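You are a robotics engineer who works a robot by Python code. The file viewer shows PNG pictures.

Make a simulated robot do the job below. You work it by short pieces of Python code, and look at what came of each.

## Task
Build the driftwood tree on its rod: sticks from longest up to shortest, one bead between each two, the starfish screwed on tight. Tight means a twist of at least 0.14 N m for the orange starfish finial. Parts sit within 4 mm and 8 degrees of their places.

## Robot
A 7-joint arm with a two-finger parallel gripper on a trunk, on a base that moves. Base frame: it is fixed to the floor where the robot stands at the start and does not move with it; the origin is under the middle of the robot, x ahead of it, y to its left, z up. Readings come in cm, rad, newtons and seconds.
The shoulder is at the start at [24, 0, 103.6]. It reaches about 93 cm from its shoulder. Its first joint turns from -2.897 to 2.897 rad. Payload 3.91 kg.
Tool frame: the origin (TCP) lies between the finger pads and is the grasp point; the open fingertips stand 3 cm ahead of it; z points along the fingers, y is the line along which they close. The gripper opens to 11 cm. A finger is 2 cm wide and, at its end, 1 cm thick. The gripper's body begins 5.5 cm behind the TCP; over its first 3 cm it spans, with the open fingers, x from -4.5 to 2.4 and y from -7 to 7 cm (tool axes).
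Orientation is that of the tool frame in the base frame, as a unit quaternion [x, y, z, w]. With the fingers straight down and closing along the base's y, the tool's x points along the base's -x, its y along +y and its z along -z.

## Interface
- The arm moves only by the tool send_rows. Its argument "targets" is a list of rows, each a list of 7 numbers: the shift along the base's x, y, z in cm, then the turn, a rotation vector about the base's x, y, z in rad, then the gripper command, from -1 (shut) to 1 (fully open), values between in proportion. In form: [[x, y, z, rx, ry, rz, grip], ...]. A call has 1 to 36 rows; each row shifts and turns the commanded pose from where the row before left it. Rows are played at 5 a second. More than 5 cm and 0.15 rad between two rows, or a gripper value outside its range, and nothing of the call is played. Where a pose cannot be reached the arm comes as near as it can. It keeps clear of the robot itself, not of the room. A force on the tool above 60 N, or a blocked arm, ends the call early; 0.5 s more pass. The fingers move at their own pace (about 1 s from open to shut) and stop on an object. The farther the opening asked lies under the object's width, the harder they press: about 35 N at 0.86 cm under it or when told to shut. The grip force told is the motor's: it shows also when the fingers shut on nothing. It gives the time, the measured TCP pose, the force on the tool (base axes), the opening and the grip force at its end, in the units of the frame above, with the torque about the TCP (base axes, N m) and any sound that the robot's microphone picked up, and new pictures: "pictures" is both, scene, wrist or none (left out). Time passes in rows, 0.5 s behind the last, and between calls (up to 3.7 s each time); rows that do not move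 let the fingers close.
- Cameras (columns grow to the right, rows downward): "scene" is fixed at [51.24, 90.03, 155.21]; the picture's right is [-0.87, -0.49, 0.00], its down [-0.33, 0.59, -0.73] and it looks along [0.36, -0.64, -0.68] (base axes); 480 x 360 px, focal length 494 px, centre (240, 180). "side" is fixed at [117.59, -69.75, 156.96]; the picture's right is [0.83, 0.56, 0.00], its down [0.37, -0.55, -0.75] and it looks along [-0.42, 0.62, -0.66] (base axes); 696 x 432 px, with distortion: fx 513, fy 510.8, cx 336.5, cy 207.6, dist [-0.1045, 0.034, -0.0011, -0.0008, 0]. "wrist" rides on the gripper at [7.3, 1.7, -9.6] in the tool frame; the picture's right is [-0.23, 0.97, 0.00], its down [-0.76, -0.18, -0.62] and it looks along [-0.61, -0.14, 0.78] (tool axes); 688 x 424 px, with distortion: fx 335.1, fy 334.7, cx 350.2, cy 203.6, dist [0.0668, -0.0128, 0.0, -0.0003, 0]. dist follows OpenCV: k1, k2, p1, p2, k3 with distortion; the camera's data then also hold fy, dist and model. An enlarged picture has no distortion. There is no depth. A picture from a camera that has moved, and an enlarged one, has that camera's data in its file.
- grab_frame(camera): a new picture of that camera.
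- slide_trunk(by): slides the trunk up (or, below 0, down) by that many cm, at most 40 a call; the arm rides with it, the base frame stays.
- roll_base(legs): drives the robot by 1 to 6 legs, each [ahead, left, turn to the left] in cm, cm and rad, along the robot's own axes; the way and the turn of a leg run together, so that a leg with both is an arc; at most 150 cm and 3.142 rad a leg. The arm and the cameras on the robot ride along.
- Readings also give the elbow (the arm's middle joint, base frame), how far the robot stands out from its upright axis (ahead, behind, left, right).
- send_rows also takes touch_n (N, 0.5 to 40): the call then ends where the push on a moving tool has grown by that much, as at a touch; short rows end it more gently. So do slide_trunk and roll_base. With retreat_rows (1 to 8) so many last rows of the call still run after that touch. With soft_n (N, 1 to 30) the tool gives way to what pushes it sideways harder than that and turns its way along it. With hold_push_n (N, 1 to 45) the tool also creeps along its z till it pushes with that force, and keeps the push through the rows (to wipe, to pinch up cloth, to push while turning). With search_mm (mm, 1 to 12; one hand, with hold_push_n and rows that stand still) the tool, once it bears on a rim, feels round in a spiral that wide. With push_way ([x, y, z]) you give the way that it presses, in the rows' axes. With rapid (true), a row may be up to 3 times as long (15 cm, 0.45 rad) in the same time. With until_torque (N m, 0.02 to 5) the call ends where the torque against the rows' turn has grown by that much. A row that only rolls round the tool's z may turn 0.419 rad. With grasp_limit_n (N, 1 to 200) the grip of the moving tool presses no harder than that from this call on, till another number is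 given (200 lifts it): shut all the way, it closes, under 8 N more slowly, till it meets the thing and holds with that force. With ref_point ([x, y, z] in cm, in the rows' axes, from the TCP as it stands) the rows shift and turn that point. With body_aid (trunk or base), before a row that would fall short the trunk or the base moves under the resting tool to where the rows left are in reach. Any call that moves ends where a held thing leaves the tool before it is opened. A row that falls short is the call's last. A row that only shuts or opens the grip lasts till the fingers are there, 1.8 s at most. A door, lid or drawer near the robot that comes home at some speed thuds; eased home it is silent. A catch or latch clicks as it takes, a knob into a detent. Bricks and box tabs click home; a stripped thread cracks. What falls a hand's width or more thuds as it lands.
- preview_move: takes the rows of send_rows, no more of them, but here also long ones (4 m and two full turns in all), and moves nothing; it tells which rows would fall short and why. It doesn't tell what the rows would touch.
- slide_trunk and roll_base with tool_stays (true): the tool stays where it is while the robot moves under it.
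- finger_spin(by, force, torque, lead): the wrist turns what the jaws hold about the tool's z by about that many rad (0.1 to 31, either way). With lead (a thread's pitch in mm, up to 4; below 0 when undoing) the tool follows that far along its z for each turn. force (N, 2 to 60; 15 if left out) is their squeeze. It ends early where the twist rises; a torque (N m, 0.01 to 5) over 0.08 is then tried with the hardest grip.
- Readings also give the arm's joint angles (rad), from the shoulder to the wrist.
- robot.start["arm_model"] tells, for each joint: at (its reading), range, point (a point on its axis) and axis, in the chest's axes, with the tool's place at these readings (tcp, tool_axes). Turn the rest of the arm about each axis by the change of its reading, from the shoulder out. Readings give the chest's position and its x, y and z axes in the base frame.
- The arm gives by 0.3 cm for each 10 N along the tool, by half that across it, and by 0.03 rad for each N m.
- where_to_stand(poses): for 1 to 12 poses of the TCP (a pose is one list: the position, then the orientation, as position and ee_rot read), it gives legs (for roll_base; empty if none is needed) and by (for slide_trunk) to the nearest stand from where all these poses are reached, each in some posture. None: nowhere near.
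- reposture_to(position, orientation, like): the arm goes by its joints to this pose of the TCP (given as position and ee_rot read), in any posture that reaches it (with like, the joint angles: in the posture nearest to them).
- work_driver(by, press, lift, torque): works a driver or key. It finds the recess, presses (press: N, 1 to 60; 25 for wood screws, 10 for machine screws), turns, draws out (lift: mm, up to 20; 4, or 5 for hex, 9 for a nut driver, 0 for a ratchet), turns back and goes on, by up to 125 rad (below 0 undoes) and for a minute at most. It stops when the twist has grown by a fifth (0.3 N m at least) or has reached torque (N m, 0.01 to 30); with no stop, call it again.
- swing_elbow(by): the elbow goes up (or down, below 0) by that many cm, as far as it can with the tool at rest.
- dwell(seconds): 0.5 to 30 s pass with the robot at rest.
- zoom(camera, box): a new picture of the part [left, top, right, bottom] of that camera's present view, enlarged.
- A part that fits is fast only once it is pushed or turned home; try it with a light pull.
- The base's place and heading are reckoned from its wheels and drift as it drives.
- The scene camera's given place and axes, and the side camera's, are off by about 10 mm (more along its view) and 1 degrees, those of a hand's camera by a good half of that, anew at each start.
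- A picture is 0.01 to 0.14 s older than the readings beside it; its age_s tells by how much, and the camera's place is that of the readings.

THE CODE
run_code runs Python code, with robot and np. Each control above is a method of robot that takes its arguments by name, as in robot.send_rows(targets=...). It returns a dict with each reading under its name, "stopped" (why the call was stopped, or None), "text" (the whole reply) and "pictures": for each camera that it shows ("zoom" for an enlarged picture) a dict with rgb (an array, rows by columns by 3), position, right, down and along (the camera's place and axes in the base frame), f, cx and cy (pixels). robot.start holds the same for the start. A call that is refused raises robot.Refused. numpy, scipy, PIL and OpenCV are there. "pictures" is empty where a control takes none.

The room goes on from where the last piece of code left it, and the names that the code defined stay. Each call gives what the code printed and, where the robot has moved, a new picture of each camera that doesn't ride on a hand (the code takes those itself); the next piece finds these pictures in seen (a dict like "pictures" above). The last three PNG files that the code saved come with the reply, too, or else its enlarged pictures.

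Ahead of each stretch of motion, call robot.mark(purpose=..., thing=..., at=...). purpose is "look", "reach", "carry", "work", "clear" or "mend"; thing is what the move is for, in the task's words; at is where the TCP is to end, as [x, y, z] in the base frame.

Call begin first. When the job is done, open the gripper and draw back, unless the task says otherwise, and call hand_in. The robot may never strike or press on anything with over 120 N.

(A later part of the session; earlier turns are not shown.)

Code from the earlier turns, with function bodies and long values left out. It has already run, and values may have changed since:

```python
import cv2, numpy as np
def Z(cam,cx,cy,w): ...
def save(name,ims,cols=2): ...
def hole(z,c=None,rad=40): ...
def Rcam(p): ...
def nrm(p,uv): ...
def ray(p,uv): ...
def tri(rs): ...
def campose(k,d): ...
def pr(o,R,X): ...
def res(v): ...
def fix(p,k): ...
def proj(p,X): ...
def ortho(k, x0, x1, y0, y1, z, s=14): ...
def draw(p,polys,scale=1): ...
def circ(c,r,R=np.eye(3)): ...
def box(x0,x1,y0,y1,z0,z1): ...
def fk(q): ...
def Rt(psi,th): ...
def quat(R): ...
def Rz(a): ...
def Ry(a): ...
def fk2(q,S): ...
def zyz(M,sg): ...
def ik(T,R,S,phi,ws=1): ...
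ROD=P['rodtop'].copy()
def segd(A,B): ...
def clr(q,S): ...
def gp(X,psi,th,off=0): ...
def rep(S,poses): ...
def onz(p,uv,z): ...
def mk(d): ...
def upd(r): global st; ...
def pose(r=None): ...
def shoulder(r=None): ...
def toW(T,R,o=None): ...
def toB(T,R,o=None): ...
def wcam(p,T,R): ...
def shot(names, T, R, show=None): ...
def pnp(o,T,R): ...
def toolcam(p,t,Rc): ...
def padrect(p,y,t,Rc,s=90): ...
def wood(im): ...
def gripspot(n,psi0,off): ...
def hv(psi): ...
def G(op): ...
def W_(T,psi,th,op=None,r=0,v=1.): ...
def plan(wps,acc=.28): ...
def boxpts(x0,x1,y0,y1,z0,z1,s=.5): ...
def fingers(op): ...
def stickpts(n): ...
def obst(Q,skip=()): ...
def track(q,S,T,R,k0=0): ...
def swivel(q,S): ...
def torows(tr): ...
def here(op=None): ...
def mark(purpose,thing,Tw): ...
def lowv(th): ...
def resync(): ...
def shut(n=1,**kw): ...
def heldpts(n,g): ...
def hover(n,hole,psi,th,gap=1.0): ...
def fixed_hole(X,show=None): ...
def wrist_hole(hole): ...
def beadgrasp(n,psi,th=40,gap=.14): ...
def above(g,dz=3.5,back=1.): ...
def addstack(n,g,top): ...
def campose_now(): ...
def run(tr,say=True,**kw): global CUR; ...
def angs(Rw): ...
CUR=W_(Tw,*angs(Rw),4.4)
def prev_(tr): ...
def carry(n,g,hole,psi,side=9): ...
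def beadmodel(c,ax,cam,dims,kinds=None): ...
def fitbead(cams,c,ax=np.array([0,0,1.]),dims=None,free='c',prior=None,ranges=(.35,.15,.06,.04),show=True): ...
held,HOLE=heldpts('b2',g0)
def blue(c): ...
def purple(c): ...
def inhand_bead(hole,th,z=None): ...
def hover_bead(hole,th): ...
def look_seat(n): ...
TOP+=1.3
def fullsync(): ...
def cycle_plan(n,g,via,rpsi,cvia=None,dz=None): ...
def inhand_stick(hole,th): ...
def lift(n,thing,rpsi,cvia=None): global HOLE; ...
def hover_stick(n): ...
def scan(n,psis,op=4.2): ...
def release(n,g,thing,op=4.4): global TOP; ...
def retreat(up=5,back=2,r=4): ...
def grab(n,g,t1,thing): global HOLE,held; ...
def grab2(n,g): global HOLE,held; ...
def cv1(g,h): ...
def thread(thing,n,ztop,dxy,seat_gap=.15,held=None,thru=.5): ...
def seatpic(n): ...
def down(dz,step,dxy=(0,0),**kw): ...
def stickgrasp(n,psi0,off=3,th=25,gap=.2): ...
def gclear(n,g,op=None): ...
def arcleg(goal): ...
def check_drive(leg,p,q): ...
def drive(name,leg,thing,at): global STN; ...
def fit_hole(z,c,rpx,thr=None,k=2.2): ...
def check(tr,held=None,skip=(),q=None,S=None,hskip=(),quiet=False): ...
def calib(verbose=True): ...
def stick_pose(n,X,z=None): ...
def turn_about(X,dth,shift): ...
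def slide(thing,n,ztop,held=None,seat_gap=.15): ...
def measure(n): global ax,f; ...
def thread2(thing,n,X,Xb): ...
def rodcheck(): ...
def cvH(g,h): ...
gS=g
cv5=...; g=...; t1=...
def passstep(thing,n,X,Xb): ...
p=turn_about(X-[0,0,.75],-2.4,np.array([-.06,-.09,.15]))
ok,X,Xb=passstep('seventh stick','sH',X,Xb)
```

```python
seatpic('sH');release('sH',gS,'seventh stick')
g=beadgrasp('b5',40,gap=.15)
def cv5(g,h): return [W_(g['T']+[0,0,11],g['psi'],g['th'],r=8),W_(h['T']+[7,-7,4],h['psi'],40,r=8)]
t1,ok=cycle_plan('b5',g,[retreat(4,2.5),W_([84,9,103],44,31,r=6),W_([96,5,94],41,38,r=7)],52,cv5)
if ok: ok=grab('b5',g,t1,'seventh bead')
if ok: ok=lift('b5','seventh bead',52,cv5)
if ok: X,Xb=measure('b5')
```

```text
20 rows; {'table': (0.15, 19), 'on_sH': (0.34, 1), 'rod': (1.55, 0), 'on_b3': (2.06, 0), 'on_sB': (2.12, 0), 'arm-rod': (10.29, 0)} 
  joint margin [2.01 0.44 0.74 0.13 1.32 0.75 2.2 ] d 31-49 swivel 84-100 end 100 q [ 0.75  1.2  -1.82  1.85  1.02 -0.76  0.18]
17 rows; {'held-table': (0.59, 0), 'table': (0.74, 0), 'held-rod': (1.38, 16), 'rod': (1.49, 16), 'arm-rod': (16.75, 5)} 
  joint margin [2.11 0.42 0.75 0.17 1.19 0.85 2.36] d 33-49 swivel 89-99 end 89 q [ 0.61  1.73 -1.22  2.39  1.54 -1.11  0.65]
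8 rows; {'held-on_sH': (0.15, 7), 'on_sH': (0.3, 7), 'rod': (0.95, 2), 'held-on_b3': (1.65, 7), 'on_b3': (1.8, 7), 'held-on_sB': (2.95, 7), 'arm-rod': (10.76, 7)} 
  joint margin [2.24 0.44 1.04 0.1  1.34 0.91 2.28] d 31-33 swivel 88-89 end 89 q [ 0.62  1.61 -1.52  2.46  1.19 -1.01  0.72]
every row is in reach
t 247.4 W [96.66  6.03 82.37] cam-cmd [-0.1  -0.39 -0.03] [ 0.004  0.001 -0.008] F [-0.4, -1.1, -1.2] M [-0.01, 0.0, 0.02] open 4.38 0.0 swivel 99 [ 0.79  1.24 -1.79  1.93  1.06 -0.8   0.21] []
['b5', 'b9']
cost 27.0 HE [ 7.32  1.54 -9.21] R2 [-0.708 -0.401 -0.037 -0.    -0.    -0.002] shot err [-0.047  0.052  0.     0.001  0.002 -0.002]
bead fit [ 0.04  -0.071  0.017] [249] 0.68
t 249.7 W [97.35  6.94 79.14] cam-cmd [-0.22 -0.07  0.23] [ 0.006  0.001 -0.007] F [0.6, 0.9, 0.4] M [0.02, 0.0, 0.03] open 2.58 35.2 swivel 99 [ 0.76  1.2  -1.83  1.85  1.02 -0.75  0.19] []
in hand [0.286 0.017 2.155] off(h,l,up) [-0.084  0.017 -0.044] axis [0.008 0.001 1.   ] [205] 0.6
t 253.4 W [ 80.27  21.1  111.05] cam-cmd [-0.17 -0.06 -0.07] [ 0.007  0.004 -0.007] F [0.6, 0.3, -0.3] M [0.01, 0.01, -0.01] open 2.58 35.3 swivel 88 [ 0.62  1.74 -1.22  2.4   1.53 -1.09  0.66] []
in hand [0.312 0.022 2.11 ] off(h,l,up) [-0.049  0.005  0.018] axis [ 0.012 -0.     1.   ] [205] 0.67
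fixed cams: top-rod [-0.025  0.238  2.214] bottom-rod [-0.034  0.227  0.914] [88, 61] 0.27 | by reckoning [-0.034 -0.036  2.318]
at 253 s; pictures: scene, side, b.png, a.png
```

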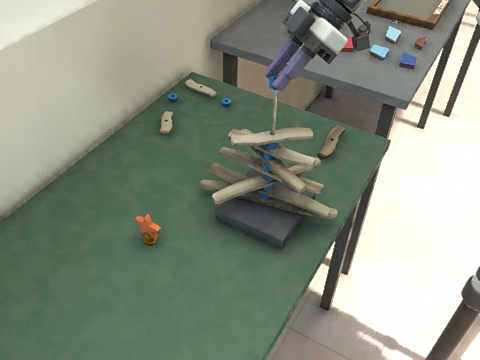

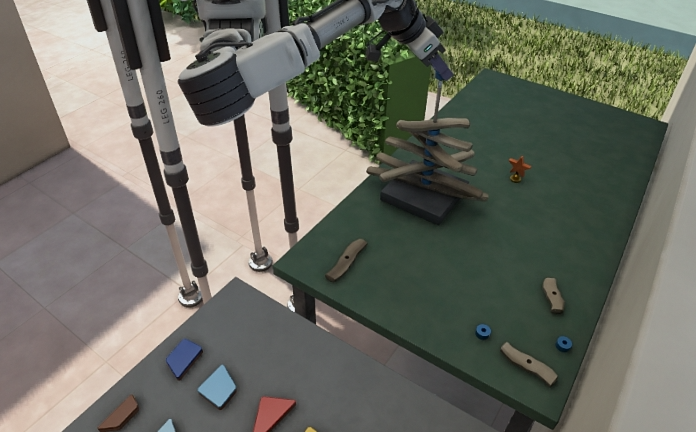

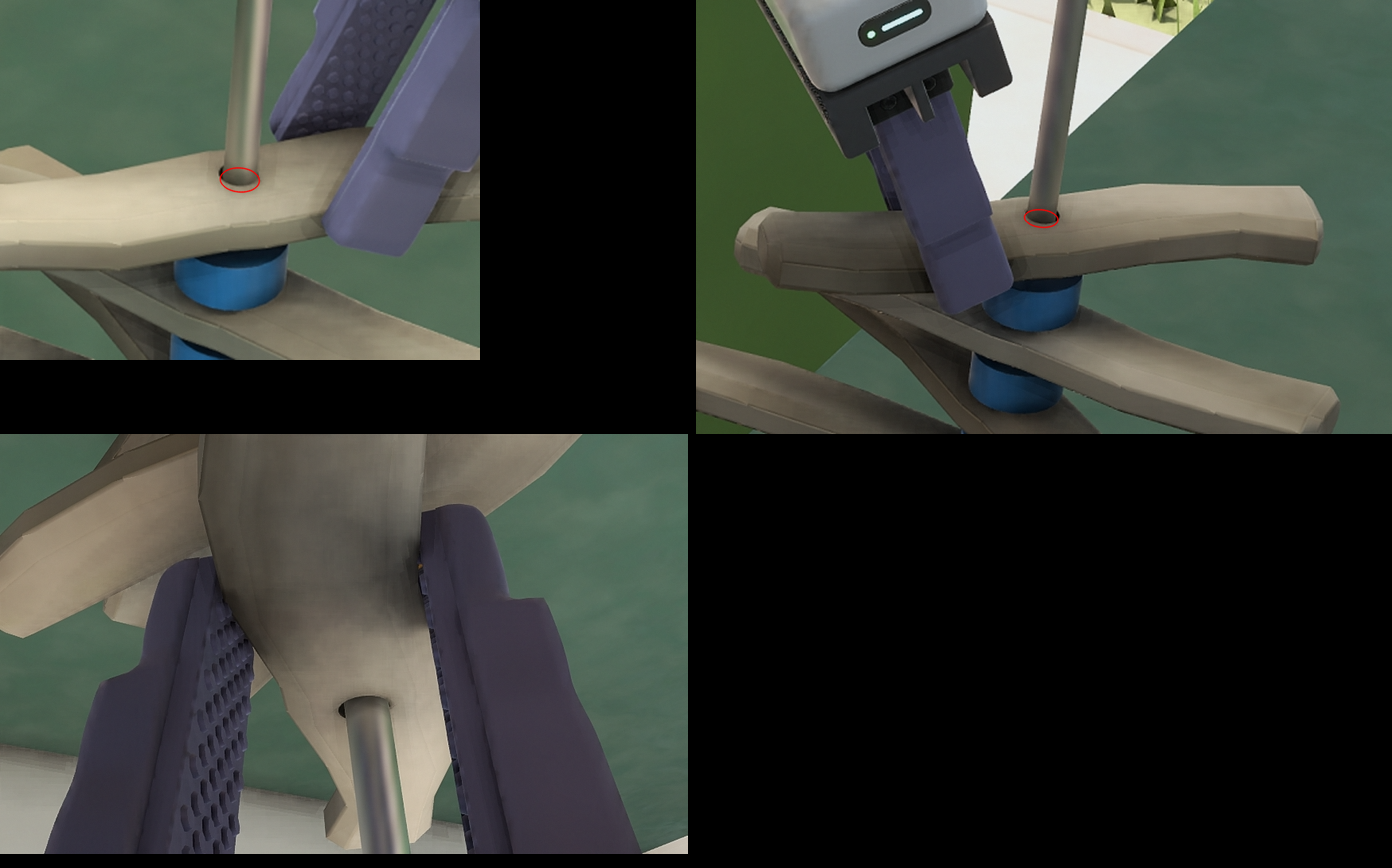

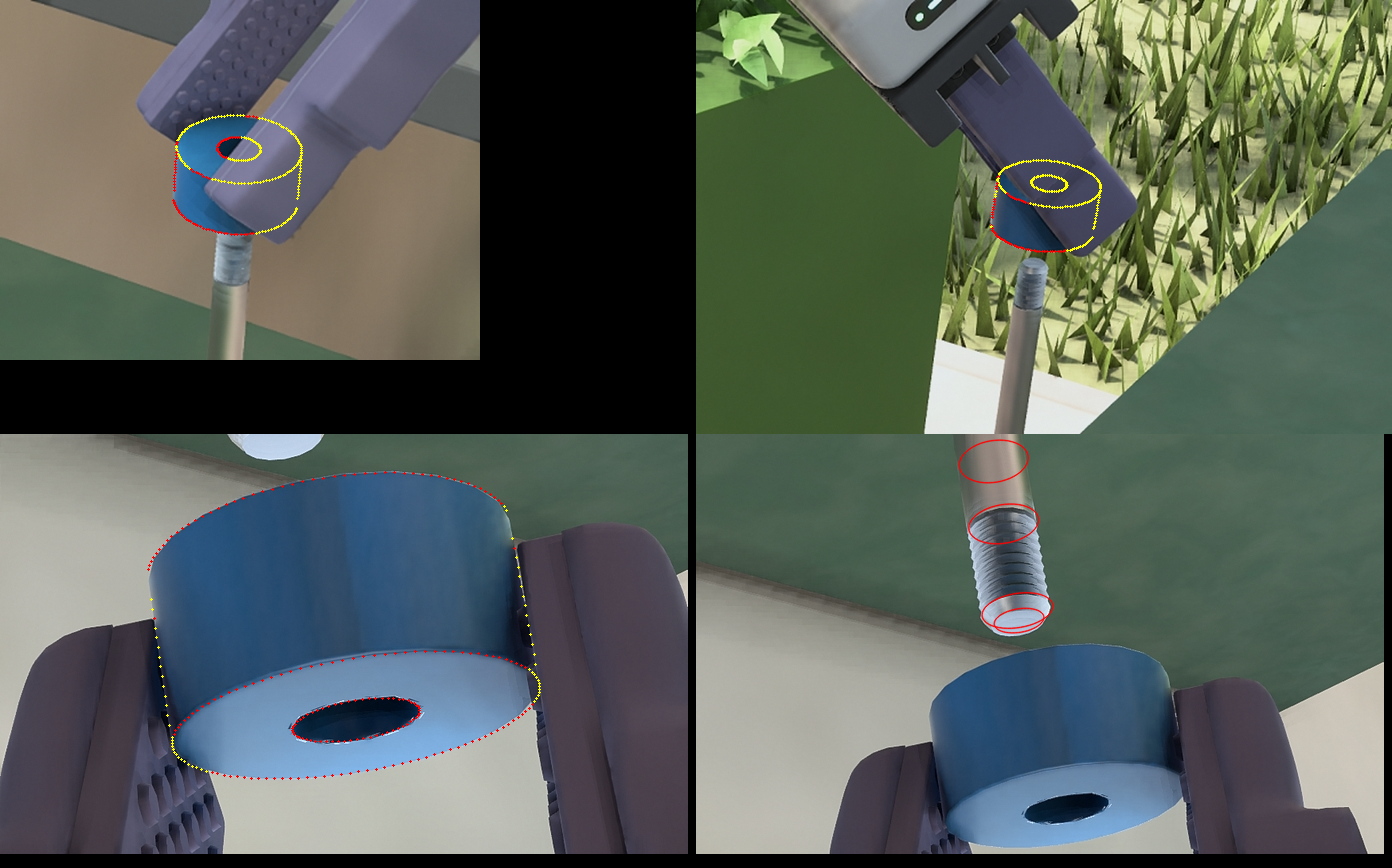

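```python
gS=g
ok,X,Xb=thread2('seventh bead','b5',X,Xb);print(ok)
if ok:
    seatpic('b5');release('b5',gS,'seventh bead')
    g=stickgrasp('sG',95,2.7);print(g)
    t1,ok=cycle_plan('sG',g,[W_(CUR['T']+[0,0,2.5]-4.5*hv(52),56,35,r=3),W_([78,-8,98],85,26,g['op'],r=9)],42,cvH)
if ok: ok=grab('sG',g,t1,'eighth stick')
if ok: ok=lift('sG','eighth stick',42,cvH)
if ok: X,Xb=measure('sG')
```

```text
t 254.8 W [ 80.31  20.79 109.52] cam-cmd [-0.17 -0.14  0.05] [ 0.007  0.003 -0.007] F [-0.1, 0.5, 0.0] M [0.03, -0.01, -0.05] open 2.58 34.7 swivel 89 [ 0.63  1.71 -1.26  2.42  1.49 -1.08  0.66] []
in hand [0.302 0.019 2.127] off(h,l,up) [-0.03   0.002  0.011] axis [ 0.011 -0.001  1.   ] [201] 0.69
fixed cams: top-rod [-0.04  -0.102  0.667] bottom-rod [-0.05  -0.113 -0.633] [96, 63] 0.27 | by reckoning [ 0.014 -0.249  0.648]
t 256.6 W [ 80.4   20.59 108.37] cam-cmd [-0.12 -0.43 -0.02] [ 0.007  0.002 -0.006] F [0.5, -0.8, -0.4] M [-0.01, 0.04, 0.01] open 2.58 35.1 swivel 89 [ 0.63  1.7  -1.29  2.42  1.46 -1.07  0.67] []
t 258.4 W [ 80.41  20.88 100.78] cam-cmd [-0.11 -0.14  0.2 ] [ 0.005  0.002 -0.008] F [-0.7, 0.1, -0.4] M [-0.01, -0.01, 0.02] open 2.58 34.8 swivel 89 [ 0.63  1.61 -1.52  2.47  1.2  -1.    0.72] []
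True
{'T': array([ 77.88500786, -10.51811908,  79.15154162]), 'psi': np.float64(94.0), 'th': 25, 'op': np.float64(5.035033224973994), 'r': 0, 'v': 1.0}
22 rows; {'table': (0.2, 21), 'on_b5': (0.71, 0), 'on_sH': (0.81, 0), 'rod': (1.65, 0), 'on_b3': (2.25, 0), 'arm-rod': (11.3, 0)} 
  joint margin [1.6  0.49 0.7  0.07 0.95 0.65 1.73] d 30-45 swivel 87-94 end 94 q [ 1.25  1.31 -1.86  1.99  1.63 -1.27 -1.27]
18 rows; {'held-table': (0.59, 0), 'table': (0.79, 0), 'held-rod': (1.4, 17), 'rod': (2.46, 17), 'arm-rod': (19.28, 17)} 
  joint margin [1.62 0.21 0.72 0.24 0.84 0.65 1.73] d 35-45 swivel 78-95 end 78 q [ 0.56  1.92 -1.21  2.32  1.76 -1.26  0.79]
7 rows; {'held-on_b5': (0.18, 6), 'on_b5': (1.25, 6), 'rod': (1.38, 1), 'held-on_sH': (1.45, 6), 'on_sH': (1.65, 6), 'held-on_b3': (2.95, 6), 'arm-rod': (11.94, 6)} 
  joint margin [2.3  0.25 1.11 0.15 1.11 0.76 2.11] d 32-35 swivel 78-78 end 78 q [ 0.53  1.83 -1.46  2.42  1.49 -1.16  0.89]
every row is in reach
t 263.1 W [ 77.98 -11.76  83.76] cam-cmd [ 0.03 -0.24  0.11] [ 0.009  0.001 -0.012] F [0.3, -0.4, 0.1] M [0.01, -0.02, -0.02] open 5.06 0.0 swivel 96 [ 1.28  1.34 -1.76  2.02  1.71 -1.35 -1.26] []
['sG']
cost 27.5 HE [ 7.32  1.53 -9.22] R2 [-0.693 -0.376 -0.024 -0.    -0.    -0.002] shot err [ 0.024  0.04   0.053  0.001 -0.    -0.   ]
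t 265.3 W [ 77.83 -10.8   79.07] cam-cmd [-0.03 -0.24 -0.03] [ 0.009 -0.    -0.013] F [0.6, -0.5, 0.3] M [-0.02, -0.02, -0.01] open 2.72 34.6 swivel 95 [ 1.26  1.29 -1.85  1.99  1.63 -1.29 -1.28] []
in hand [-2.717  0.071  3.294] off(h,l,up) [ 0.331 -0.122 -0.   ] ellipse [ 51.2 118.3] 82.5 0.23
t 269.2 W [ 78.13  19.17 111.34] cam-cmd [-0.2  -0.29  0.01] [ 0.007 -0.006 -0.005] F [-0.2, 0.6, -1.4] M [0.02, 0.02, 0.03] open 2.72 35.0 swivel 80 [ 0.57  1.89 -1.2   2.35  1.74 -1.28  0.82] []
in hand [-2.717  0.072  3.294] off(h,l,up) [ 0.     0.001 -0.   ] ellipse [ 51.2 118.6] 82.6 0.26
fixed cams [np.True_, np.True_] top-rod [-0.338 -0.071  2.609] [0.016 0.016] | by reckoning [-1.0e-03  1.0e-03  2.5e+00]
at 269 s; pictures: scene, side, b.png, a.png
```

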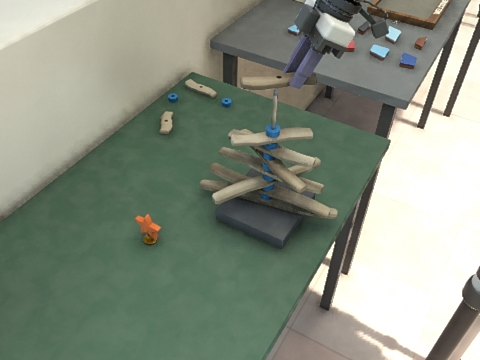

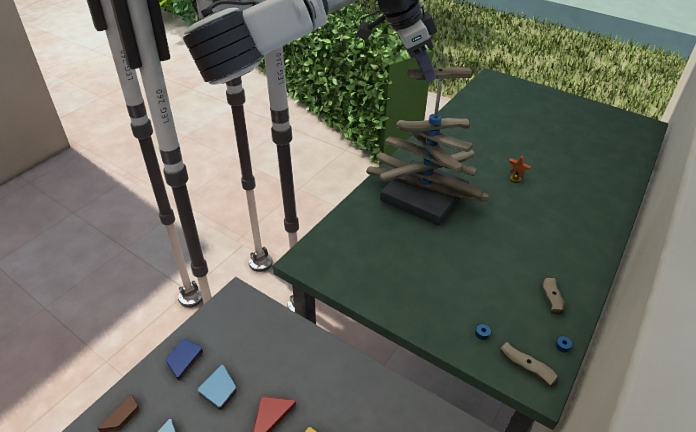

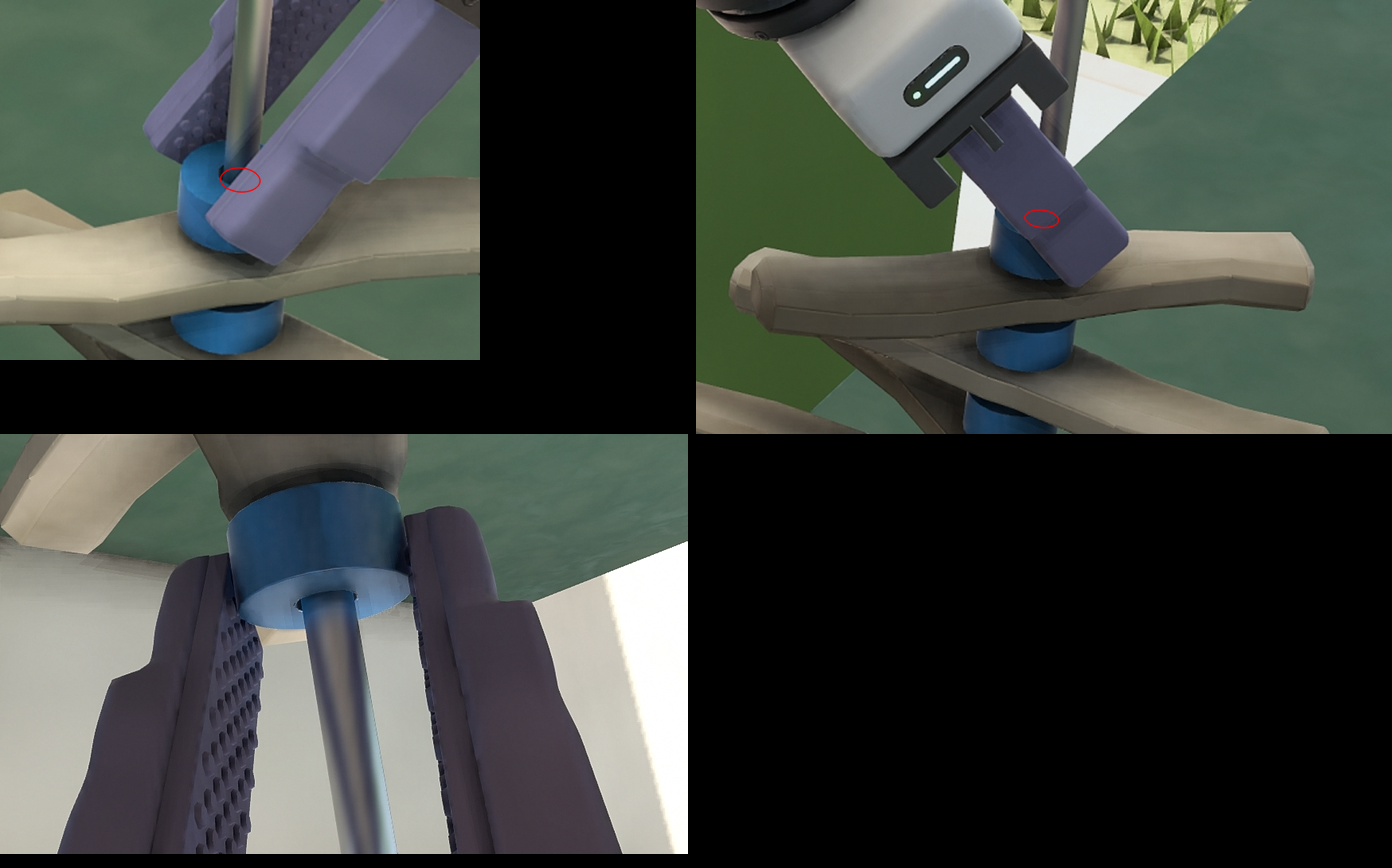

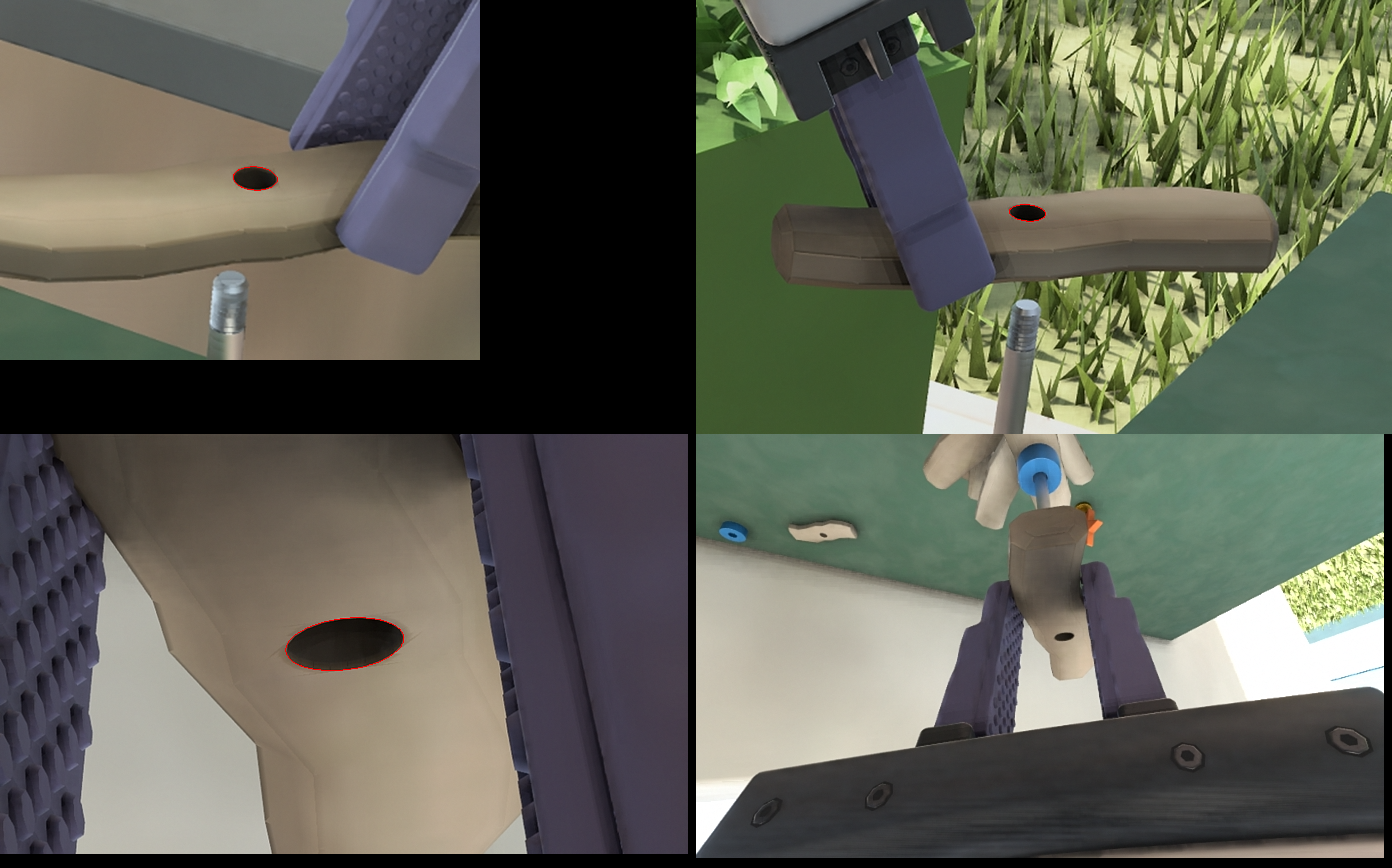

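```python
gS=g
ok,X,Xb=thread2('eighth stick','sG',X,Xb);print(ok)
if ok:
    seatpic('sG');release('sG',gS,'eighth stick')
    g=beadgrasp('b8',5,gap=.15)
    def cv8(g,h): return [W_(g['T']+[-1,1,11],g['psi'],g['th'],r=8),W_(h['T']+[7,-7,4],h['psi'],40,r=8)]
    t1,ok=cycle_plan('b8',g,[retreat(4,2),W_([85,8,105],30,31,r=7),W_([105,-7,91],8,39,r=8)],0,cv8)
if ok: ok=grab('b8',g,t1,'eighth bead')
if ok: ok=lift('b8','eighth bead',0,cv8)
if ok: X,Xb=measure('b8')
```

```text
t 270.8 W [ 78.56  19.23 109.56] cam-cmd [-0.11 -0.3   0.09] [ 0.007 -0.006 -0.005] F [-0.6, -0.2, 0.5] M [-0.01, 0.02, 0.01] open 2.72 35.1 swivel 80 [ 0.57  1.87 -1.24  2.37  1.69 -1.25  0.83] []
in hand [-2.717  0.072  3.294] off(h,l,up) [ 0.     0.001 -0.   ] ellipse [ 51.2 118.7] 82.5 0.26
fixed cams [np.True_, np.True_] top-rod [ 0.028 -0.032  0.811] [0.016 0.016] | by reckoning [0.337 0.072 0.641]
STOPPED stopped in row 7: the force on the tool changed by as much as was asked; the commanded pos
t 272.6 W [ 78.34  19.16 109.  ] cam-cmd [-0.3  -0.38 -0.  ] [ 0.006 -0.007 -0.005] F [0.1, 0.1, -0.5] M [0.01, -0.03, -0.02] open 2.72 34.9 swivel 80 [ 0.56  1.87 -1.26  2.38  1.67 -1.25  0.83] []
in hand [-2.739  0.068  3.305] off(h,l,up) [ 0.024 -0.003 -0.   ] ellipse [ 50.9 119. ] 82.7 0.27
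fixed cams [np.True_, np.True_] top-rod [-0.073 -0.045  0.291] [0.017 0.017] | by reckoning [0.323 0.1   0.167]
False
at 273 s; pictures: scene, side, a.png
```

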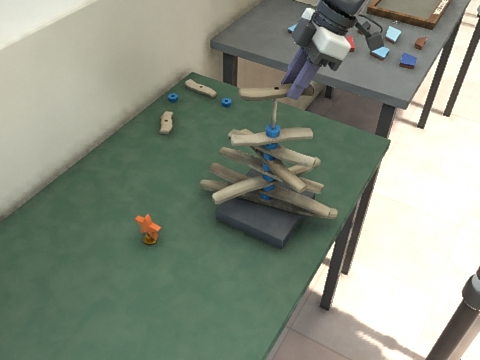

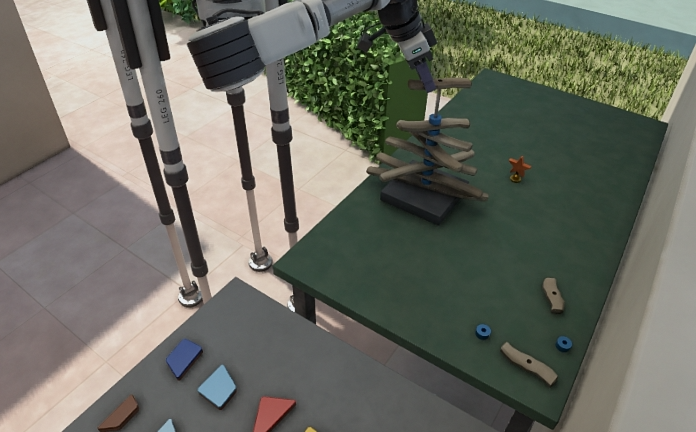

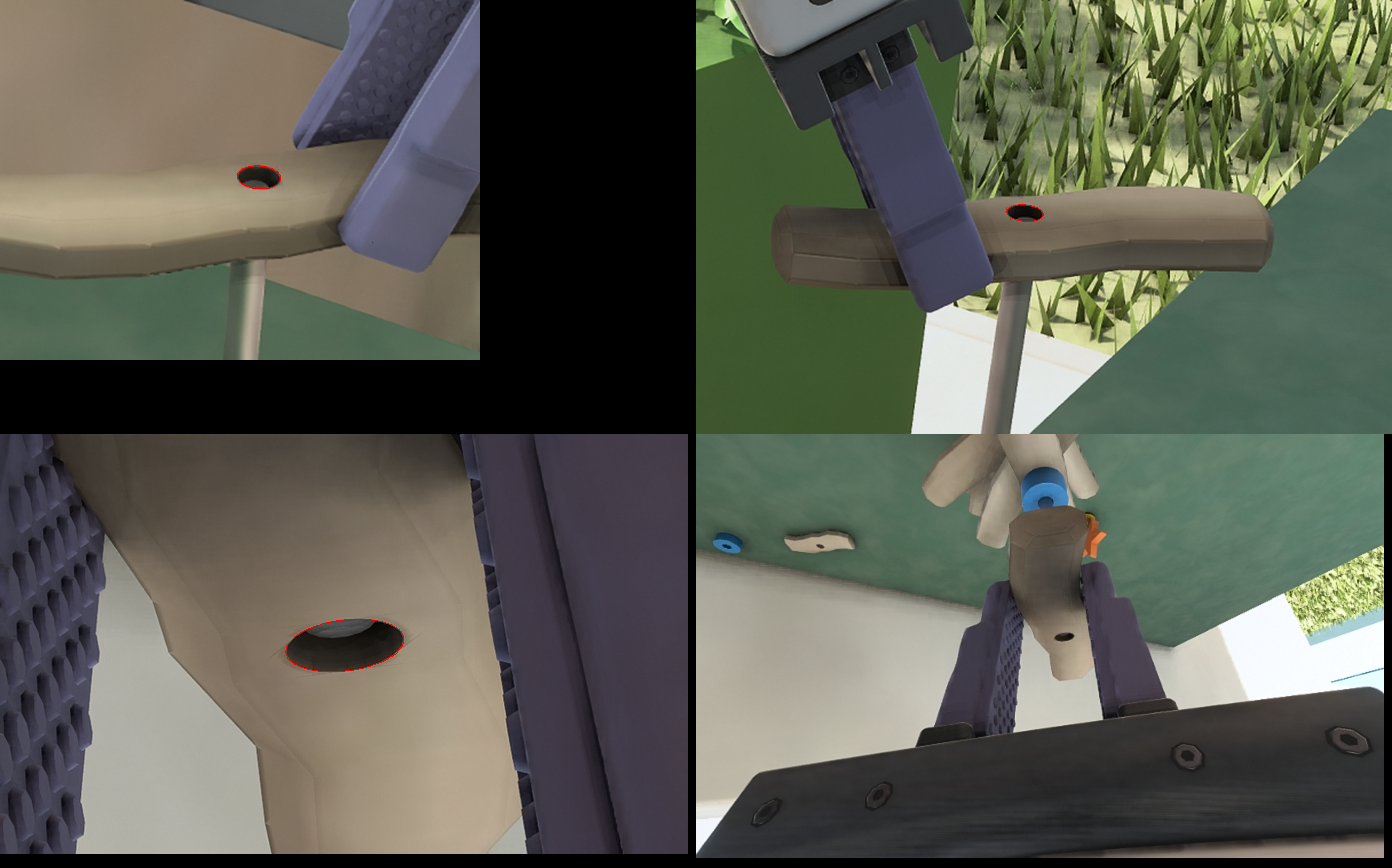

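```python
def unstep(thing,n,X,Xb,k=.7):
    h=1.5 if n[0]=='s' else 1.3;goal=TOP+h+.15;e=k*(ROD[:2]-Xb[:2]);T0_=CUR['T'].copy();d2=min(.65,X[2]-goal)
    mark('carry',thing,CUR['T']+np.r_[e,goal-X[2]])
    r=run([W_(T0_+[*e,-z],CUR['psi'],CUR['th'],0) for z in(-.08,-.08,0,.08,.18,.32,d2)],touch_n=4.5 if n[0]=='s' else 7)
    if r['stopped']: return (False,*measure(n))
    if X[2]-d2-goal>.05: return slide(thing,n,X[2]-d2,held),X,Xb
    return True,X,Xb
def cv8(g,h): return [W_(g['T']+[-1,1,11],g['psi'],g['th'],r=8),W_(h['T']+[7,-7,4],h['psi'],40,r=8)]
ok,X,Xb=unstep('eighth stick','sG',X,Xb);print(ok)
if ok:
    seatpic('sG');release('sG',gS,'eighth stick')
    g=beadgrasp('b8',5,gap=.15)
    t1,ok=cycle_plan('b8',g,[retreat(4,2),W_([85,8,105],30,31,r=7),W_([105,-7,91],8,39,r=8)],0,cv8)
if ok: ok=grab('b8',g,t1,'eighth bead')
if ok: ok=lift('b8','eighth bead',0,cv8)
if ok: X,Xb=measure('b8')
```

```text
t 274.4 W [ 78.51  19.38 108.3 ] cam-cmd [-0.18 -0.19 -0.05] [ 0.007 -0.004 -0.003] F [0.3, 0.0, -0.4] M [-0.03, -0.02, 0.02] open 2.72 35.2 swivel 80 [ 0.56  1.86 -1.27  2.38  1.66 -1.24  0.84] []
t 276.0 W [ 78.49  19.23 102.02] cam-cmd [-0.2  -0.34  0.02] [ 0.008 -0.004 -0.005] F [0.5, -0.7, 0.0] M [-0.02, 0.06, 0.01] open 2.72 34.9 swivel 80 [ 0.55  1.79 -1.46  2.44  1.45 -1.18  0.9 ] []
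True
23 rows; {'table': (0.15, 22), 'on_sG': (0.66, 1), 'on_b5': (1.98, 0), 'rod': (2.14, 0), 'on_sH': (2.16, 0), 'sJ': (2.7, 22), 'arm-rod': (12.39, 0)} 
  joint margin [2.   0.34 0.75 0.13 1.29 0.8  2.11] d 31-57 swivel 80-91 end 91 q [ 0.68  1.3  -1.81  1.53  0.84 -0.74  0.72]
19 rows; {'held-table': (0.6, 0), 'table': (0.75, 0), 'held-rod': (1.38, 18), 'rod': (1.49, 18), 'sJ': (2.74, 0), 'arm-rod': (14.38, 18)} 
  joint margin [2.12 0.25 0.76 0.18 1.49 0.3  1.2 ] d 33-57 swivel 78-91 end 78 q [ 0.25  1.89 -1.29  2.39  1.31 -1.7   1.8 ]
6 rows; {'held-on_sG': (0.15, 5), 'on_sG': (0.3, 5), 'rod': (0.95, 2), 'held-on_b5': (1.65, 5), 'on_b5': (1.8, 5), 'held-on_sH': (2.95, 5), 'arm-rod': (10.71, 5)} 
  joint margin [2.62 0.28 1.06 0.12 1.56 0.31 1.1 ] d 31-33 swivel 78-78 end 78 q [ 0.21  1.81 -1.51  2.45  1.11 -1.65  1.9 ]
every row is in reach
t 281.1 W [106.48  -8.75  82.25] cam-cmd [-0.24 -0.37 -0.16] [ 0.007 -0.001 -0.004] F [-0.5, 0.1, 1.0] M [0.02, 0.0, 0.01] open 4.4 0.0 swivel 92 [ 0.74  1.34 -1.78  1.63  0.87 -0.79  0.73] []
['sI', 'sJ', 'b8']
cost 28.7 HE [ 7.32  1.52 -9.22] R2 [-0.718 -0.375 -0.05   0.     0.    -0.002] shot err [-0.043 -0.018 -0.08   0.003 -0.001  0.003]
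bead fit [ 0.085 -0.011  0.062] [253] 0.61
t 283.3 W [107.58  -8.63  78.9 ] cam-cmd [-0.2  -0.33 -0.06] [ 0.009 -0.004 -0.009] F [0.4, 0.2, -0.2] M [0.0, 0.01, 0.01] open 2.47 35.0 swivel 92 [ 0.69  1.29 -1.8   1.54  0.84 -0.74  0.72] []
in hand [0.298 0.005 2.117] off(h,l,up) [-0.118  0.005 -0.022] axis [0.011 0.01  1.   ] [198] 0.68
t 287.5 W [ 79.86  21.83 111.15] cam-cmd [-0.16 -0.25  0.04] [ 0.009 -0.006 -0.006] F [0.7, 0.4, -0.9] M [-0.03, -0.01, 0.0] open 2.47 34.9 swivel 77 [ 0.26  1.91 -1.29  2.4   1.31 -1.68  1.81] []
in hand [0.319 0.005 2.083] off(h,l,up) [-0.038 -0.001  0.013] axis [0.016 0.008 1.   ] [196] 0.57
fixed cams: top-rod [0.02  0.088 2.411] bottom-rod [0.    0.079 1.112] [44, 61] 0.39 | by reckoning [-3.800e-02 -1.000e-03  2.313e+00]
at 287 s; pictures: scene, side, b.png, a.png
```

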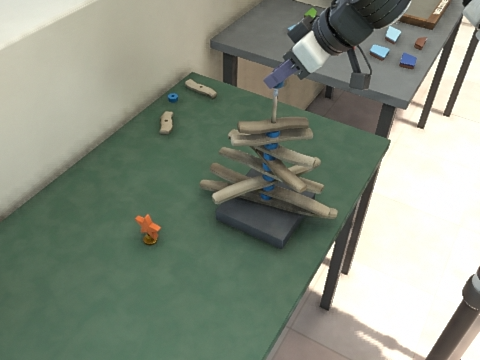

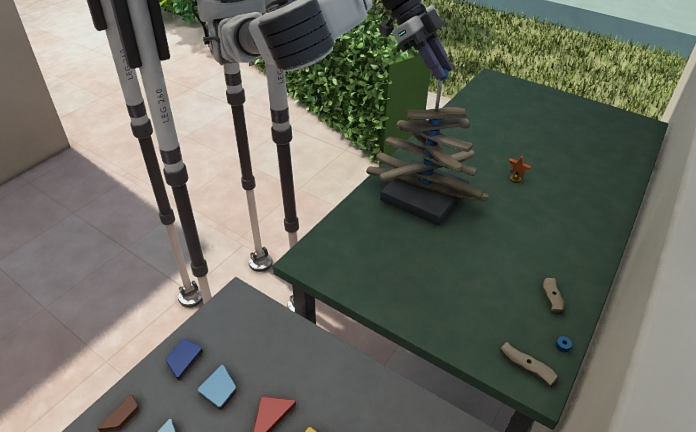

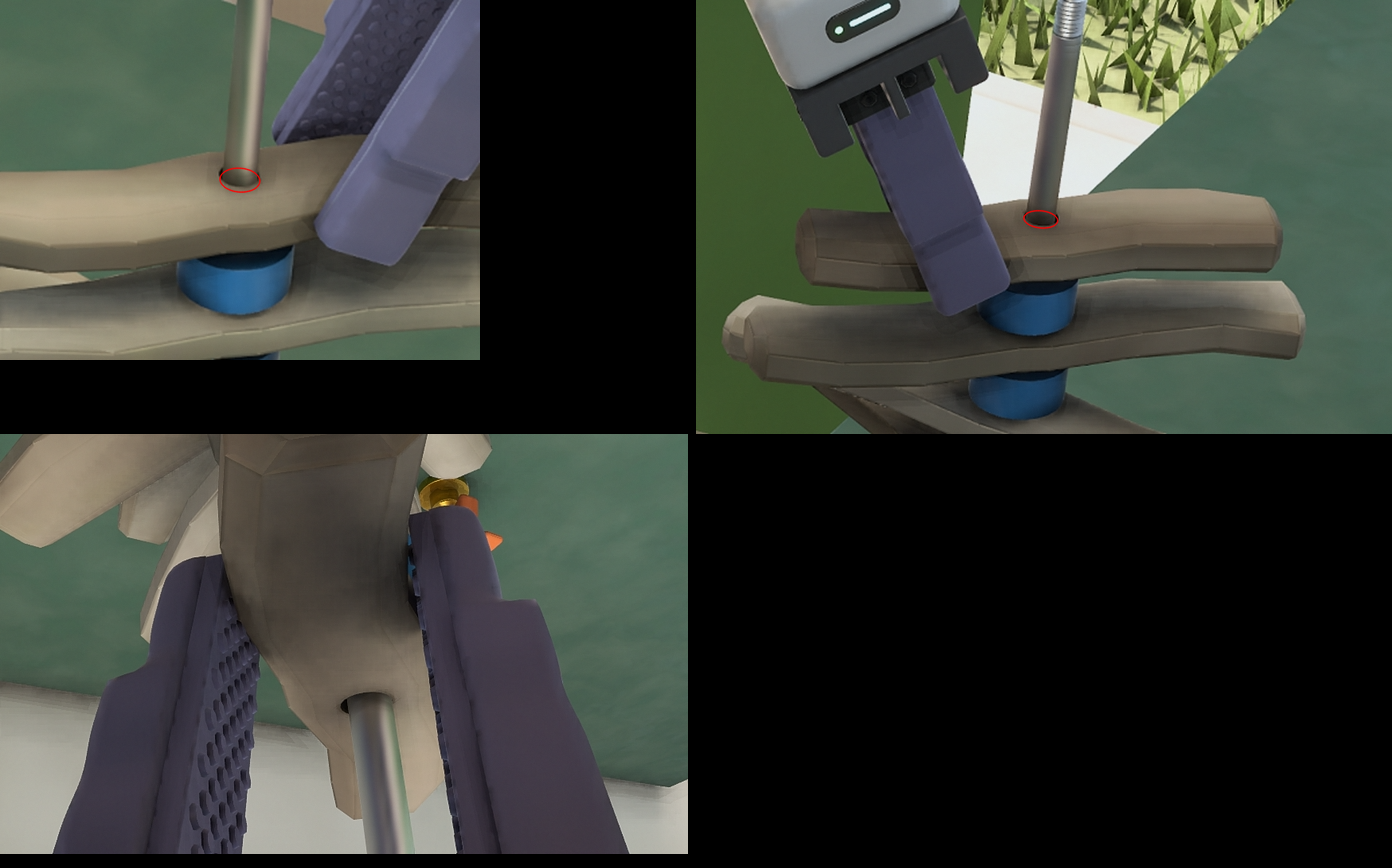

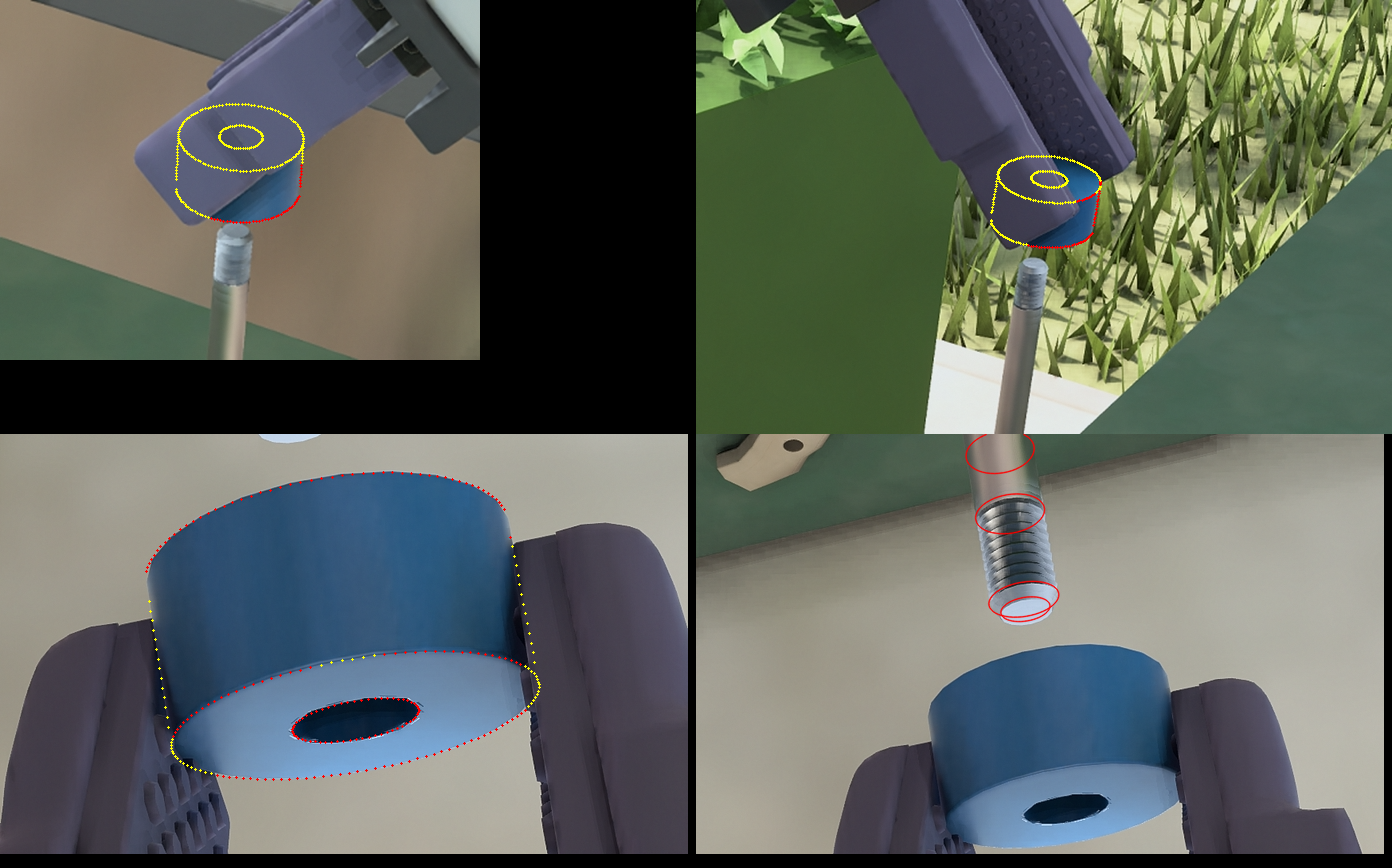

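```python
def passstep(thing,n,X,Xb):
    h=1.5 if n[0]=='s' else 1.3;goal=TOP+h+.15
    e=.55*(ROD[:2]-Xb[:2])
    if np.linalg.norm(e)>.15: return False,X,Xb
    d2=min(Xb[2]-(ROD[2]-1.75),X[2]-goal);T0_=CUR['T'].copy();s=Xb[2]-(ROD[2]-1.16)
    zs_=[z for z in(.03,.5*s,s,s+.09,s+.19,s+.33) if z<d2-.05]+[d2]
    mark('carry',thing,CUR['T']+np.r_[e,goal-X[2]])
    r=run([W_(T0_+[*e,-z],CUR['psi'],CUR['th'],0) for z in zs_],touch_n=4.5 if n[0]=='s' else 7)
    if r['stopped']: return (False,*measure(n))
    if X[2]-d2-goal>.05: return slide(thing,n,X[2]-d2,held),X,Xb
    return True,X,Xb
gS=g
ok,X,Xb=thread2('eighth bead','b8',X,Xb);print(ok)
def cvJ(g,h): return [W_(g['T']+[-2,1,11],g['psi'],g['th'],r=8),W_(h['T']+[9,-7,4],h['psi'],g['th'],r=8)]
if ok:
    seatpic('b8');release('b8',gS,'eighth bead')
    g=stickgrasp('sJ',-5,2.3);print(g)
    t1,ok=cycle_plan('sJ',g,[W_(CUR['T']+[0,0,6.5]-1.2*hv(0),0,36,r=3),W_([86,10,110],-2,31,r=7),W_([111,-9,92],-5,25,g['op'],r=9)],22,cvJ)
if ok: ok=grab('sJ',g,t1,'ninth stick')
if ok: ok=lift('sJ','ninth stick',22,cvJ)
if ok: X,Xb=measure('sJ')
```

```text
t 289.2 W [ 79.86  21.65 109.34] cam-cmd [-0.16 -0.35  0.1 ] [ 0.008 -0.006 -0.006] F [-0.2, 0.7, -0.1] M [0.03, -0.02, 0.02] open 2.47 34.6 swivel 77 [ 0.26  1.89 -1.34  2.42  1.26 -1.67  1.84] []
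in hand [0.317 0.004 2.086] off(h,l,up) [-0.034 -0.001  0.012] axis [0.015 0.008 1.   ] [195] 0.59
fixed cams: top-rod [ 0.014 -0.046  0.504] bottom-rod [-0.006 -0.056 -0.796] [43, 60] 0.42 | by reckoning [-0.034 -0.08   0.45 ]
t 290.9 W [ 79.82  21.85 108.32] cam-cmd [-0.2  -0.19  0.03] [ 0.008 -0.006 -0.006] F [-0.5, 0.5, 0.6] M [-0.01, 0.03, 0.02] open 2.47 34.6 swivel 76 [ 0.25  1.89 -1.37  2.42  1.24 -1.65  1.86] []
t 292.3 W [ 79.82  21.79 103.36] cam-cmd [-0.2  -0.25  0.04] [ 0.007 -0.006 -0.006] F [0.4, 0.2, -0.4] M [0.02, 0.0, 0.0] open 2.47 34.6 swivel 76 [ 0.23  1.84 -1.52  2.46  1.11 -1.62  1.92] []
True
{'T': array([115.4356099 , -10.05344412,  79.15154162]), 'psi': np.float64(-5.0), 'th': 25, 'op': 5.300000000000001, 'r': 0, 'v': 1.0}
27 rows; {'rod': (0.0, 4), 'table': (0.2, 26), 'on_b8': (0.8, 0), 'on_sG': (0.84, 0), 'on_b5': (2.46, 0), 'arm-rod': (10.95, 0)} 
  joint margin [2.2  0.31 0.94 0.12 1.49 0.32 1.11] d 31-67 swivel 78-94 end 94 q [ 0.33  1.31 -1.62  0.95  1.19 -0.98  0.46]
20 rows; {'held-table': (0.61, 0), 'table': (0.81, 0), 'held-rod': (1.53, 19), 'rod': (2.34, 19), 'arm-rod': (17.96, 19)} 
  joint margin [2.26 0.3  0.95 0.23 1.19 0.46 1.74] d 35-67 swivel 83-94 end 83 q [ 0.41  1.85 -1.19  2.34  1.62 -1.51  1.27]
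6 rows; {'held-on_b8': (0.25, 5), 'on_b8': (1.12, 5), 'rod': (1.15, 2), 'held-on_sG': (1.45, 5), 'on_sG': (1.65, 5), 'held-on_b5': (2.96, 5), 'arm-rod': (13.55, 5)} 
  joint margin [2.45 0.32 1.21 0.16 1.26 0.51 1.67] d 32-34 swivel 82-83 end 82 q [ 0.4   1.79 -1.36  2.41  1.45 -1.44  1.33]
every row is in reach
t 298.0 W [114.21 -10.16  83.6 ] cam-cmd [-0.23 -0.19 -0.05] [ 0.    -0.008 -0.004] F [-0.1, 0.5, 0.5] M [0.0, 0.01, 0.0] open 5.28 0.1 swivel 93 [ 0.4   1.37 -1.62  1.1   1.2  -1.04  0.53] []
['sJ', 'b9']
cost 29.5 HE [ 7.32  1.53 -9.23] R2 [-0.711 -0.362 -0.06   0.     0.    -0.001] shot err [ 0.061  0.07  -0.011 -0.    -0.    -0.   ]
t 300.4 W [115.3  -10.42  79.29] cam-cmd [-0.07 -0.29  0.13] [ 0.003 -0.009 -0.006] F [-0.5, 0.2, 0.1] M [-0.02, 0.04, -0.02] open 2.79 34.7 swivel 95 [ 0.34  1.3  -1.62  0.96  1.18 -0.97  0.47] []
in hand [-2.039  0.055  2.985] off(h,l,up) [-0.014 -0.065  0.   ] ellipse [ 53.6 119.7] 82.2 0.29
t 304.8 W [ 77.94  20.68 111.25] cam-cmd [-0.35 -0.19 -0.09] [ 0.004 -0.005 -0.01 ] F [-0.8, -0.5, 0.2] M [0.02, 0.06, 0.01] open 2.79 35.5 swivel 81 [ 0.42  1.88 -1.19  2.35  1.63 -1.48  1.28] []
in hand [-2.056  0.055  2.992] off(h,l,up) [0.018 0.    0.   ] ellipse [ 54.2 120.1] 82.3 0.24
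fixed cams [np.True_, np.True_] top-rod [-0.093  0.063  2.456] [0.015 0.015] | by reckoning [0.017 0.007 2.5  ]
at 305 s; pictures: scene, side, b.png, a.png
```

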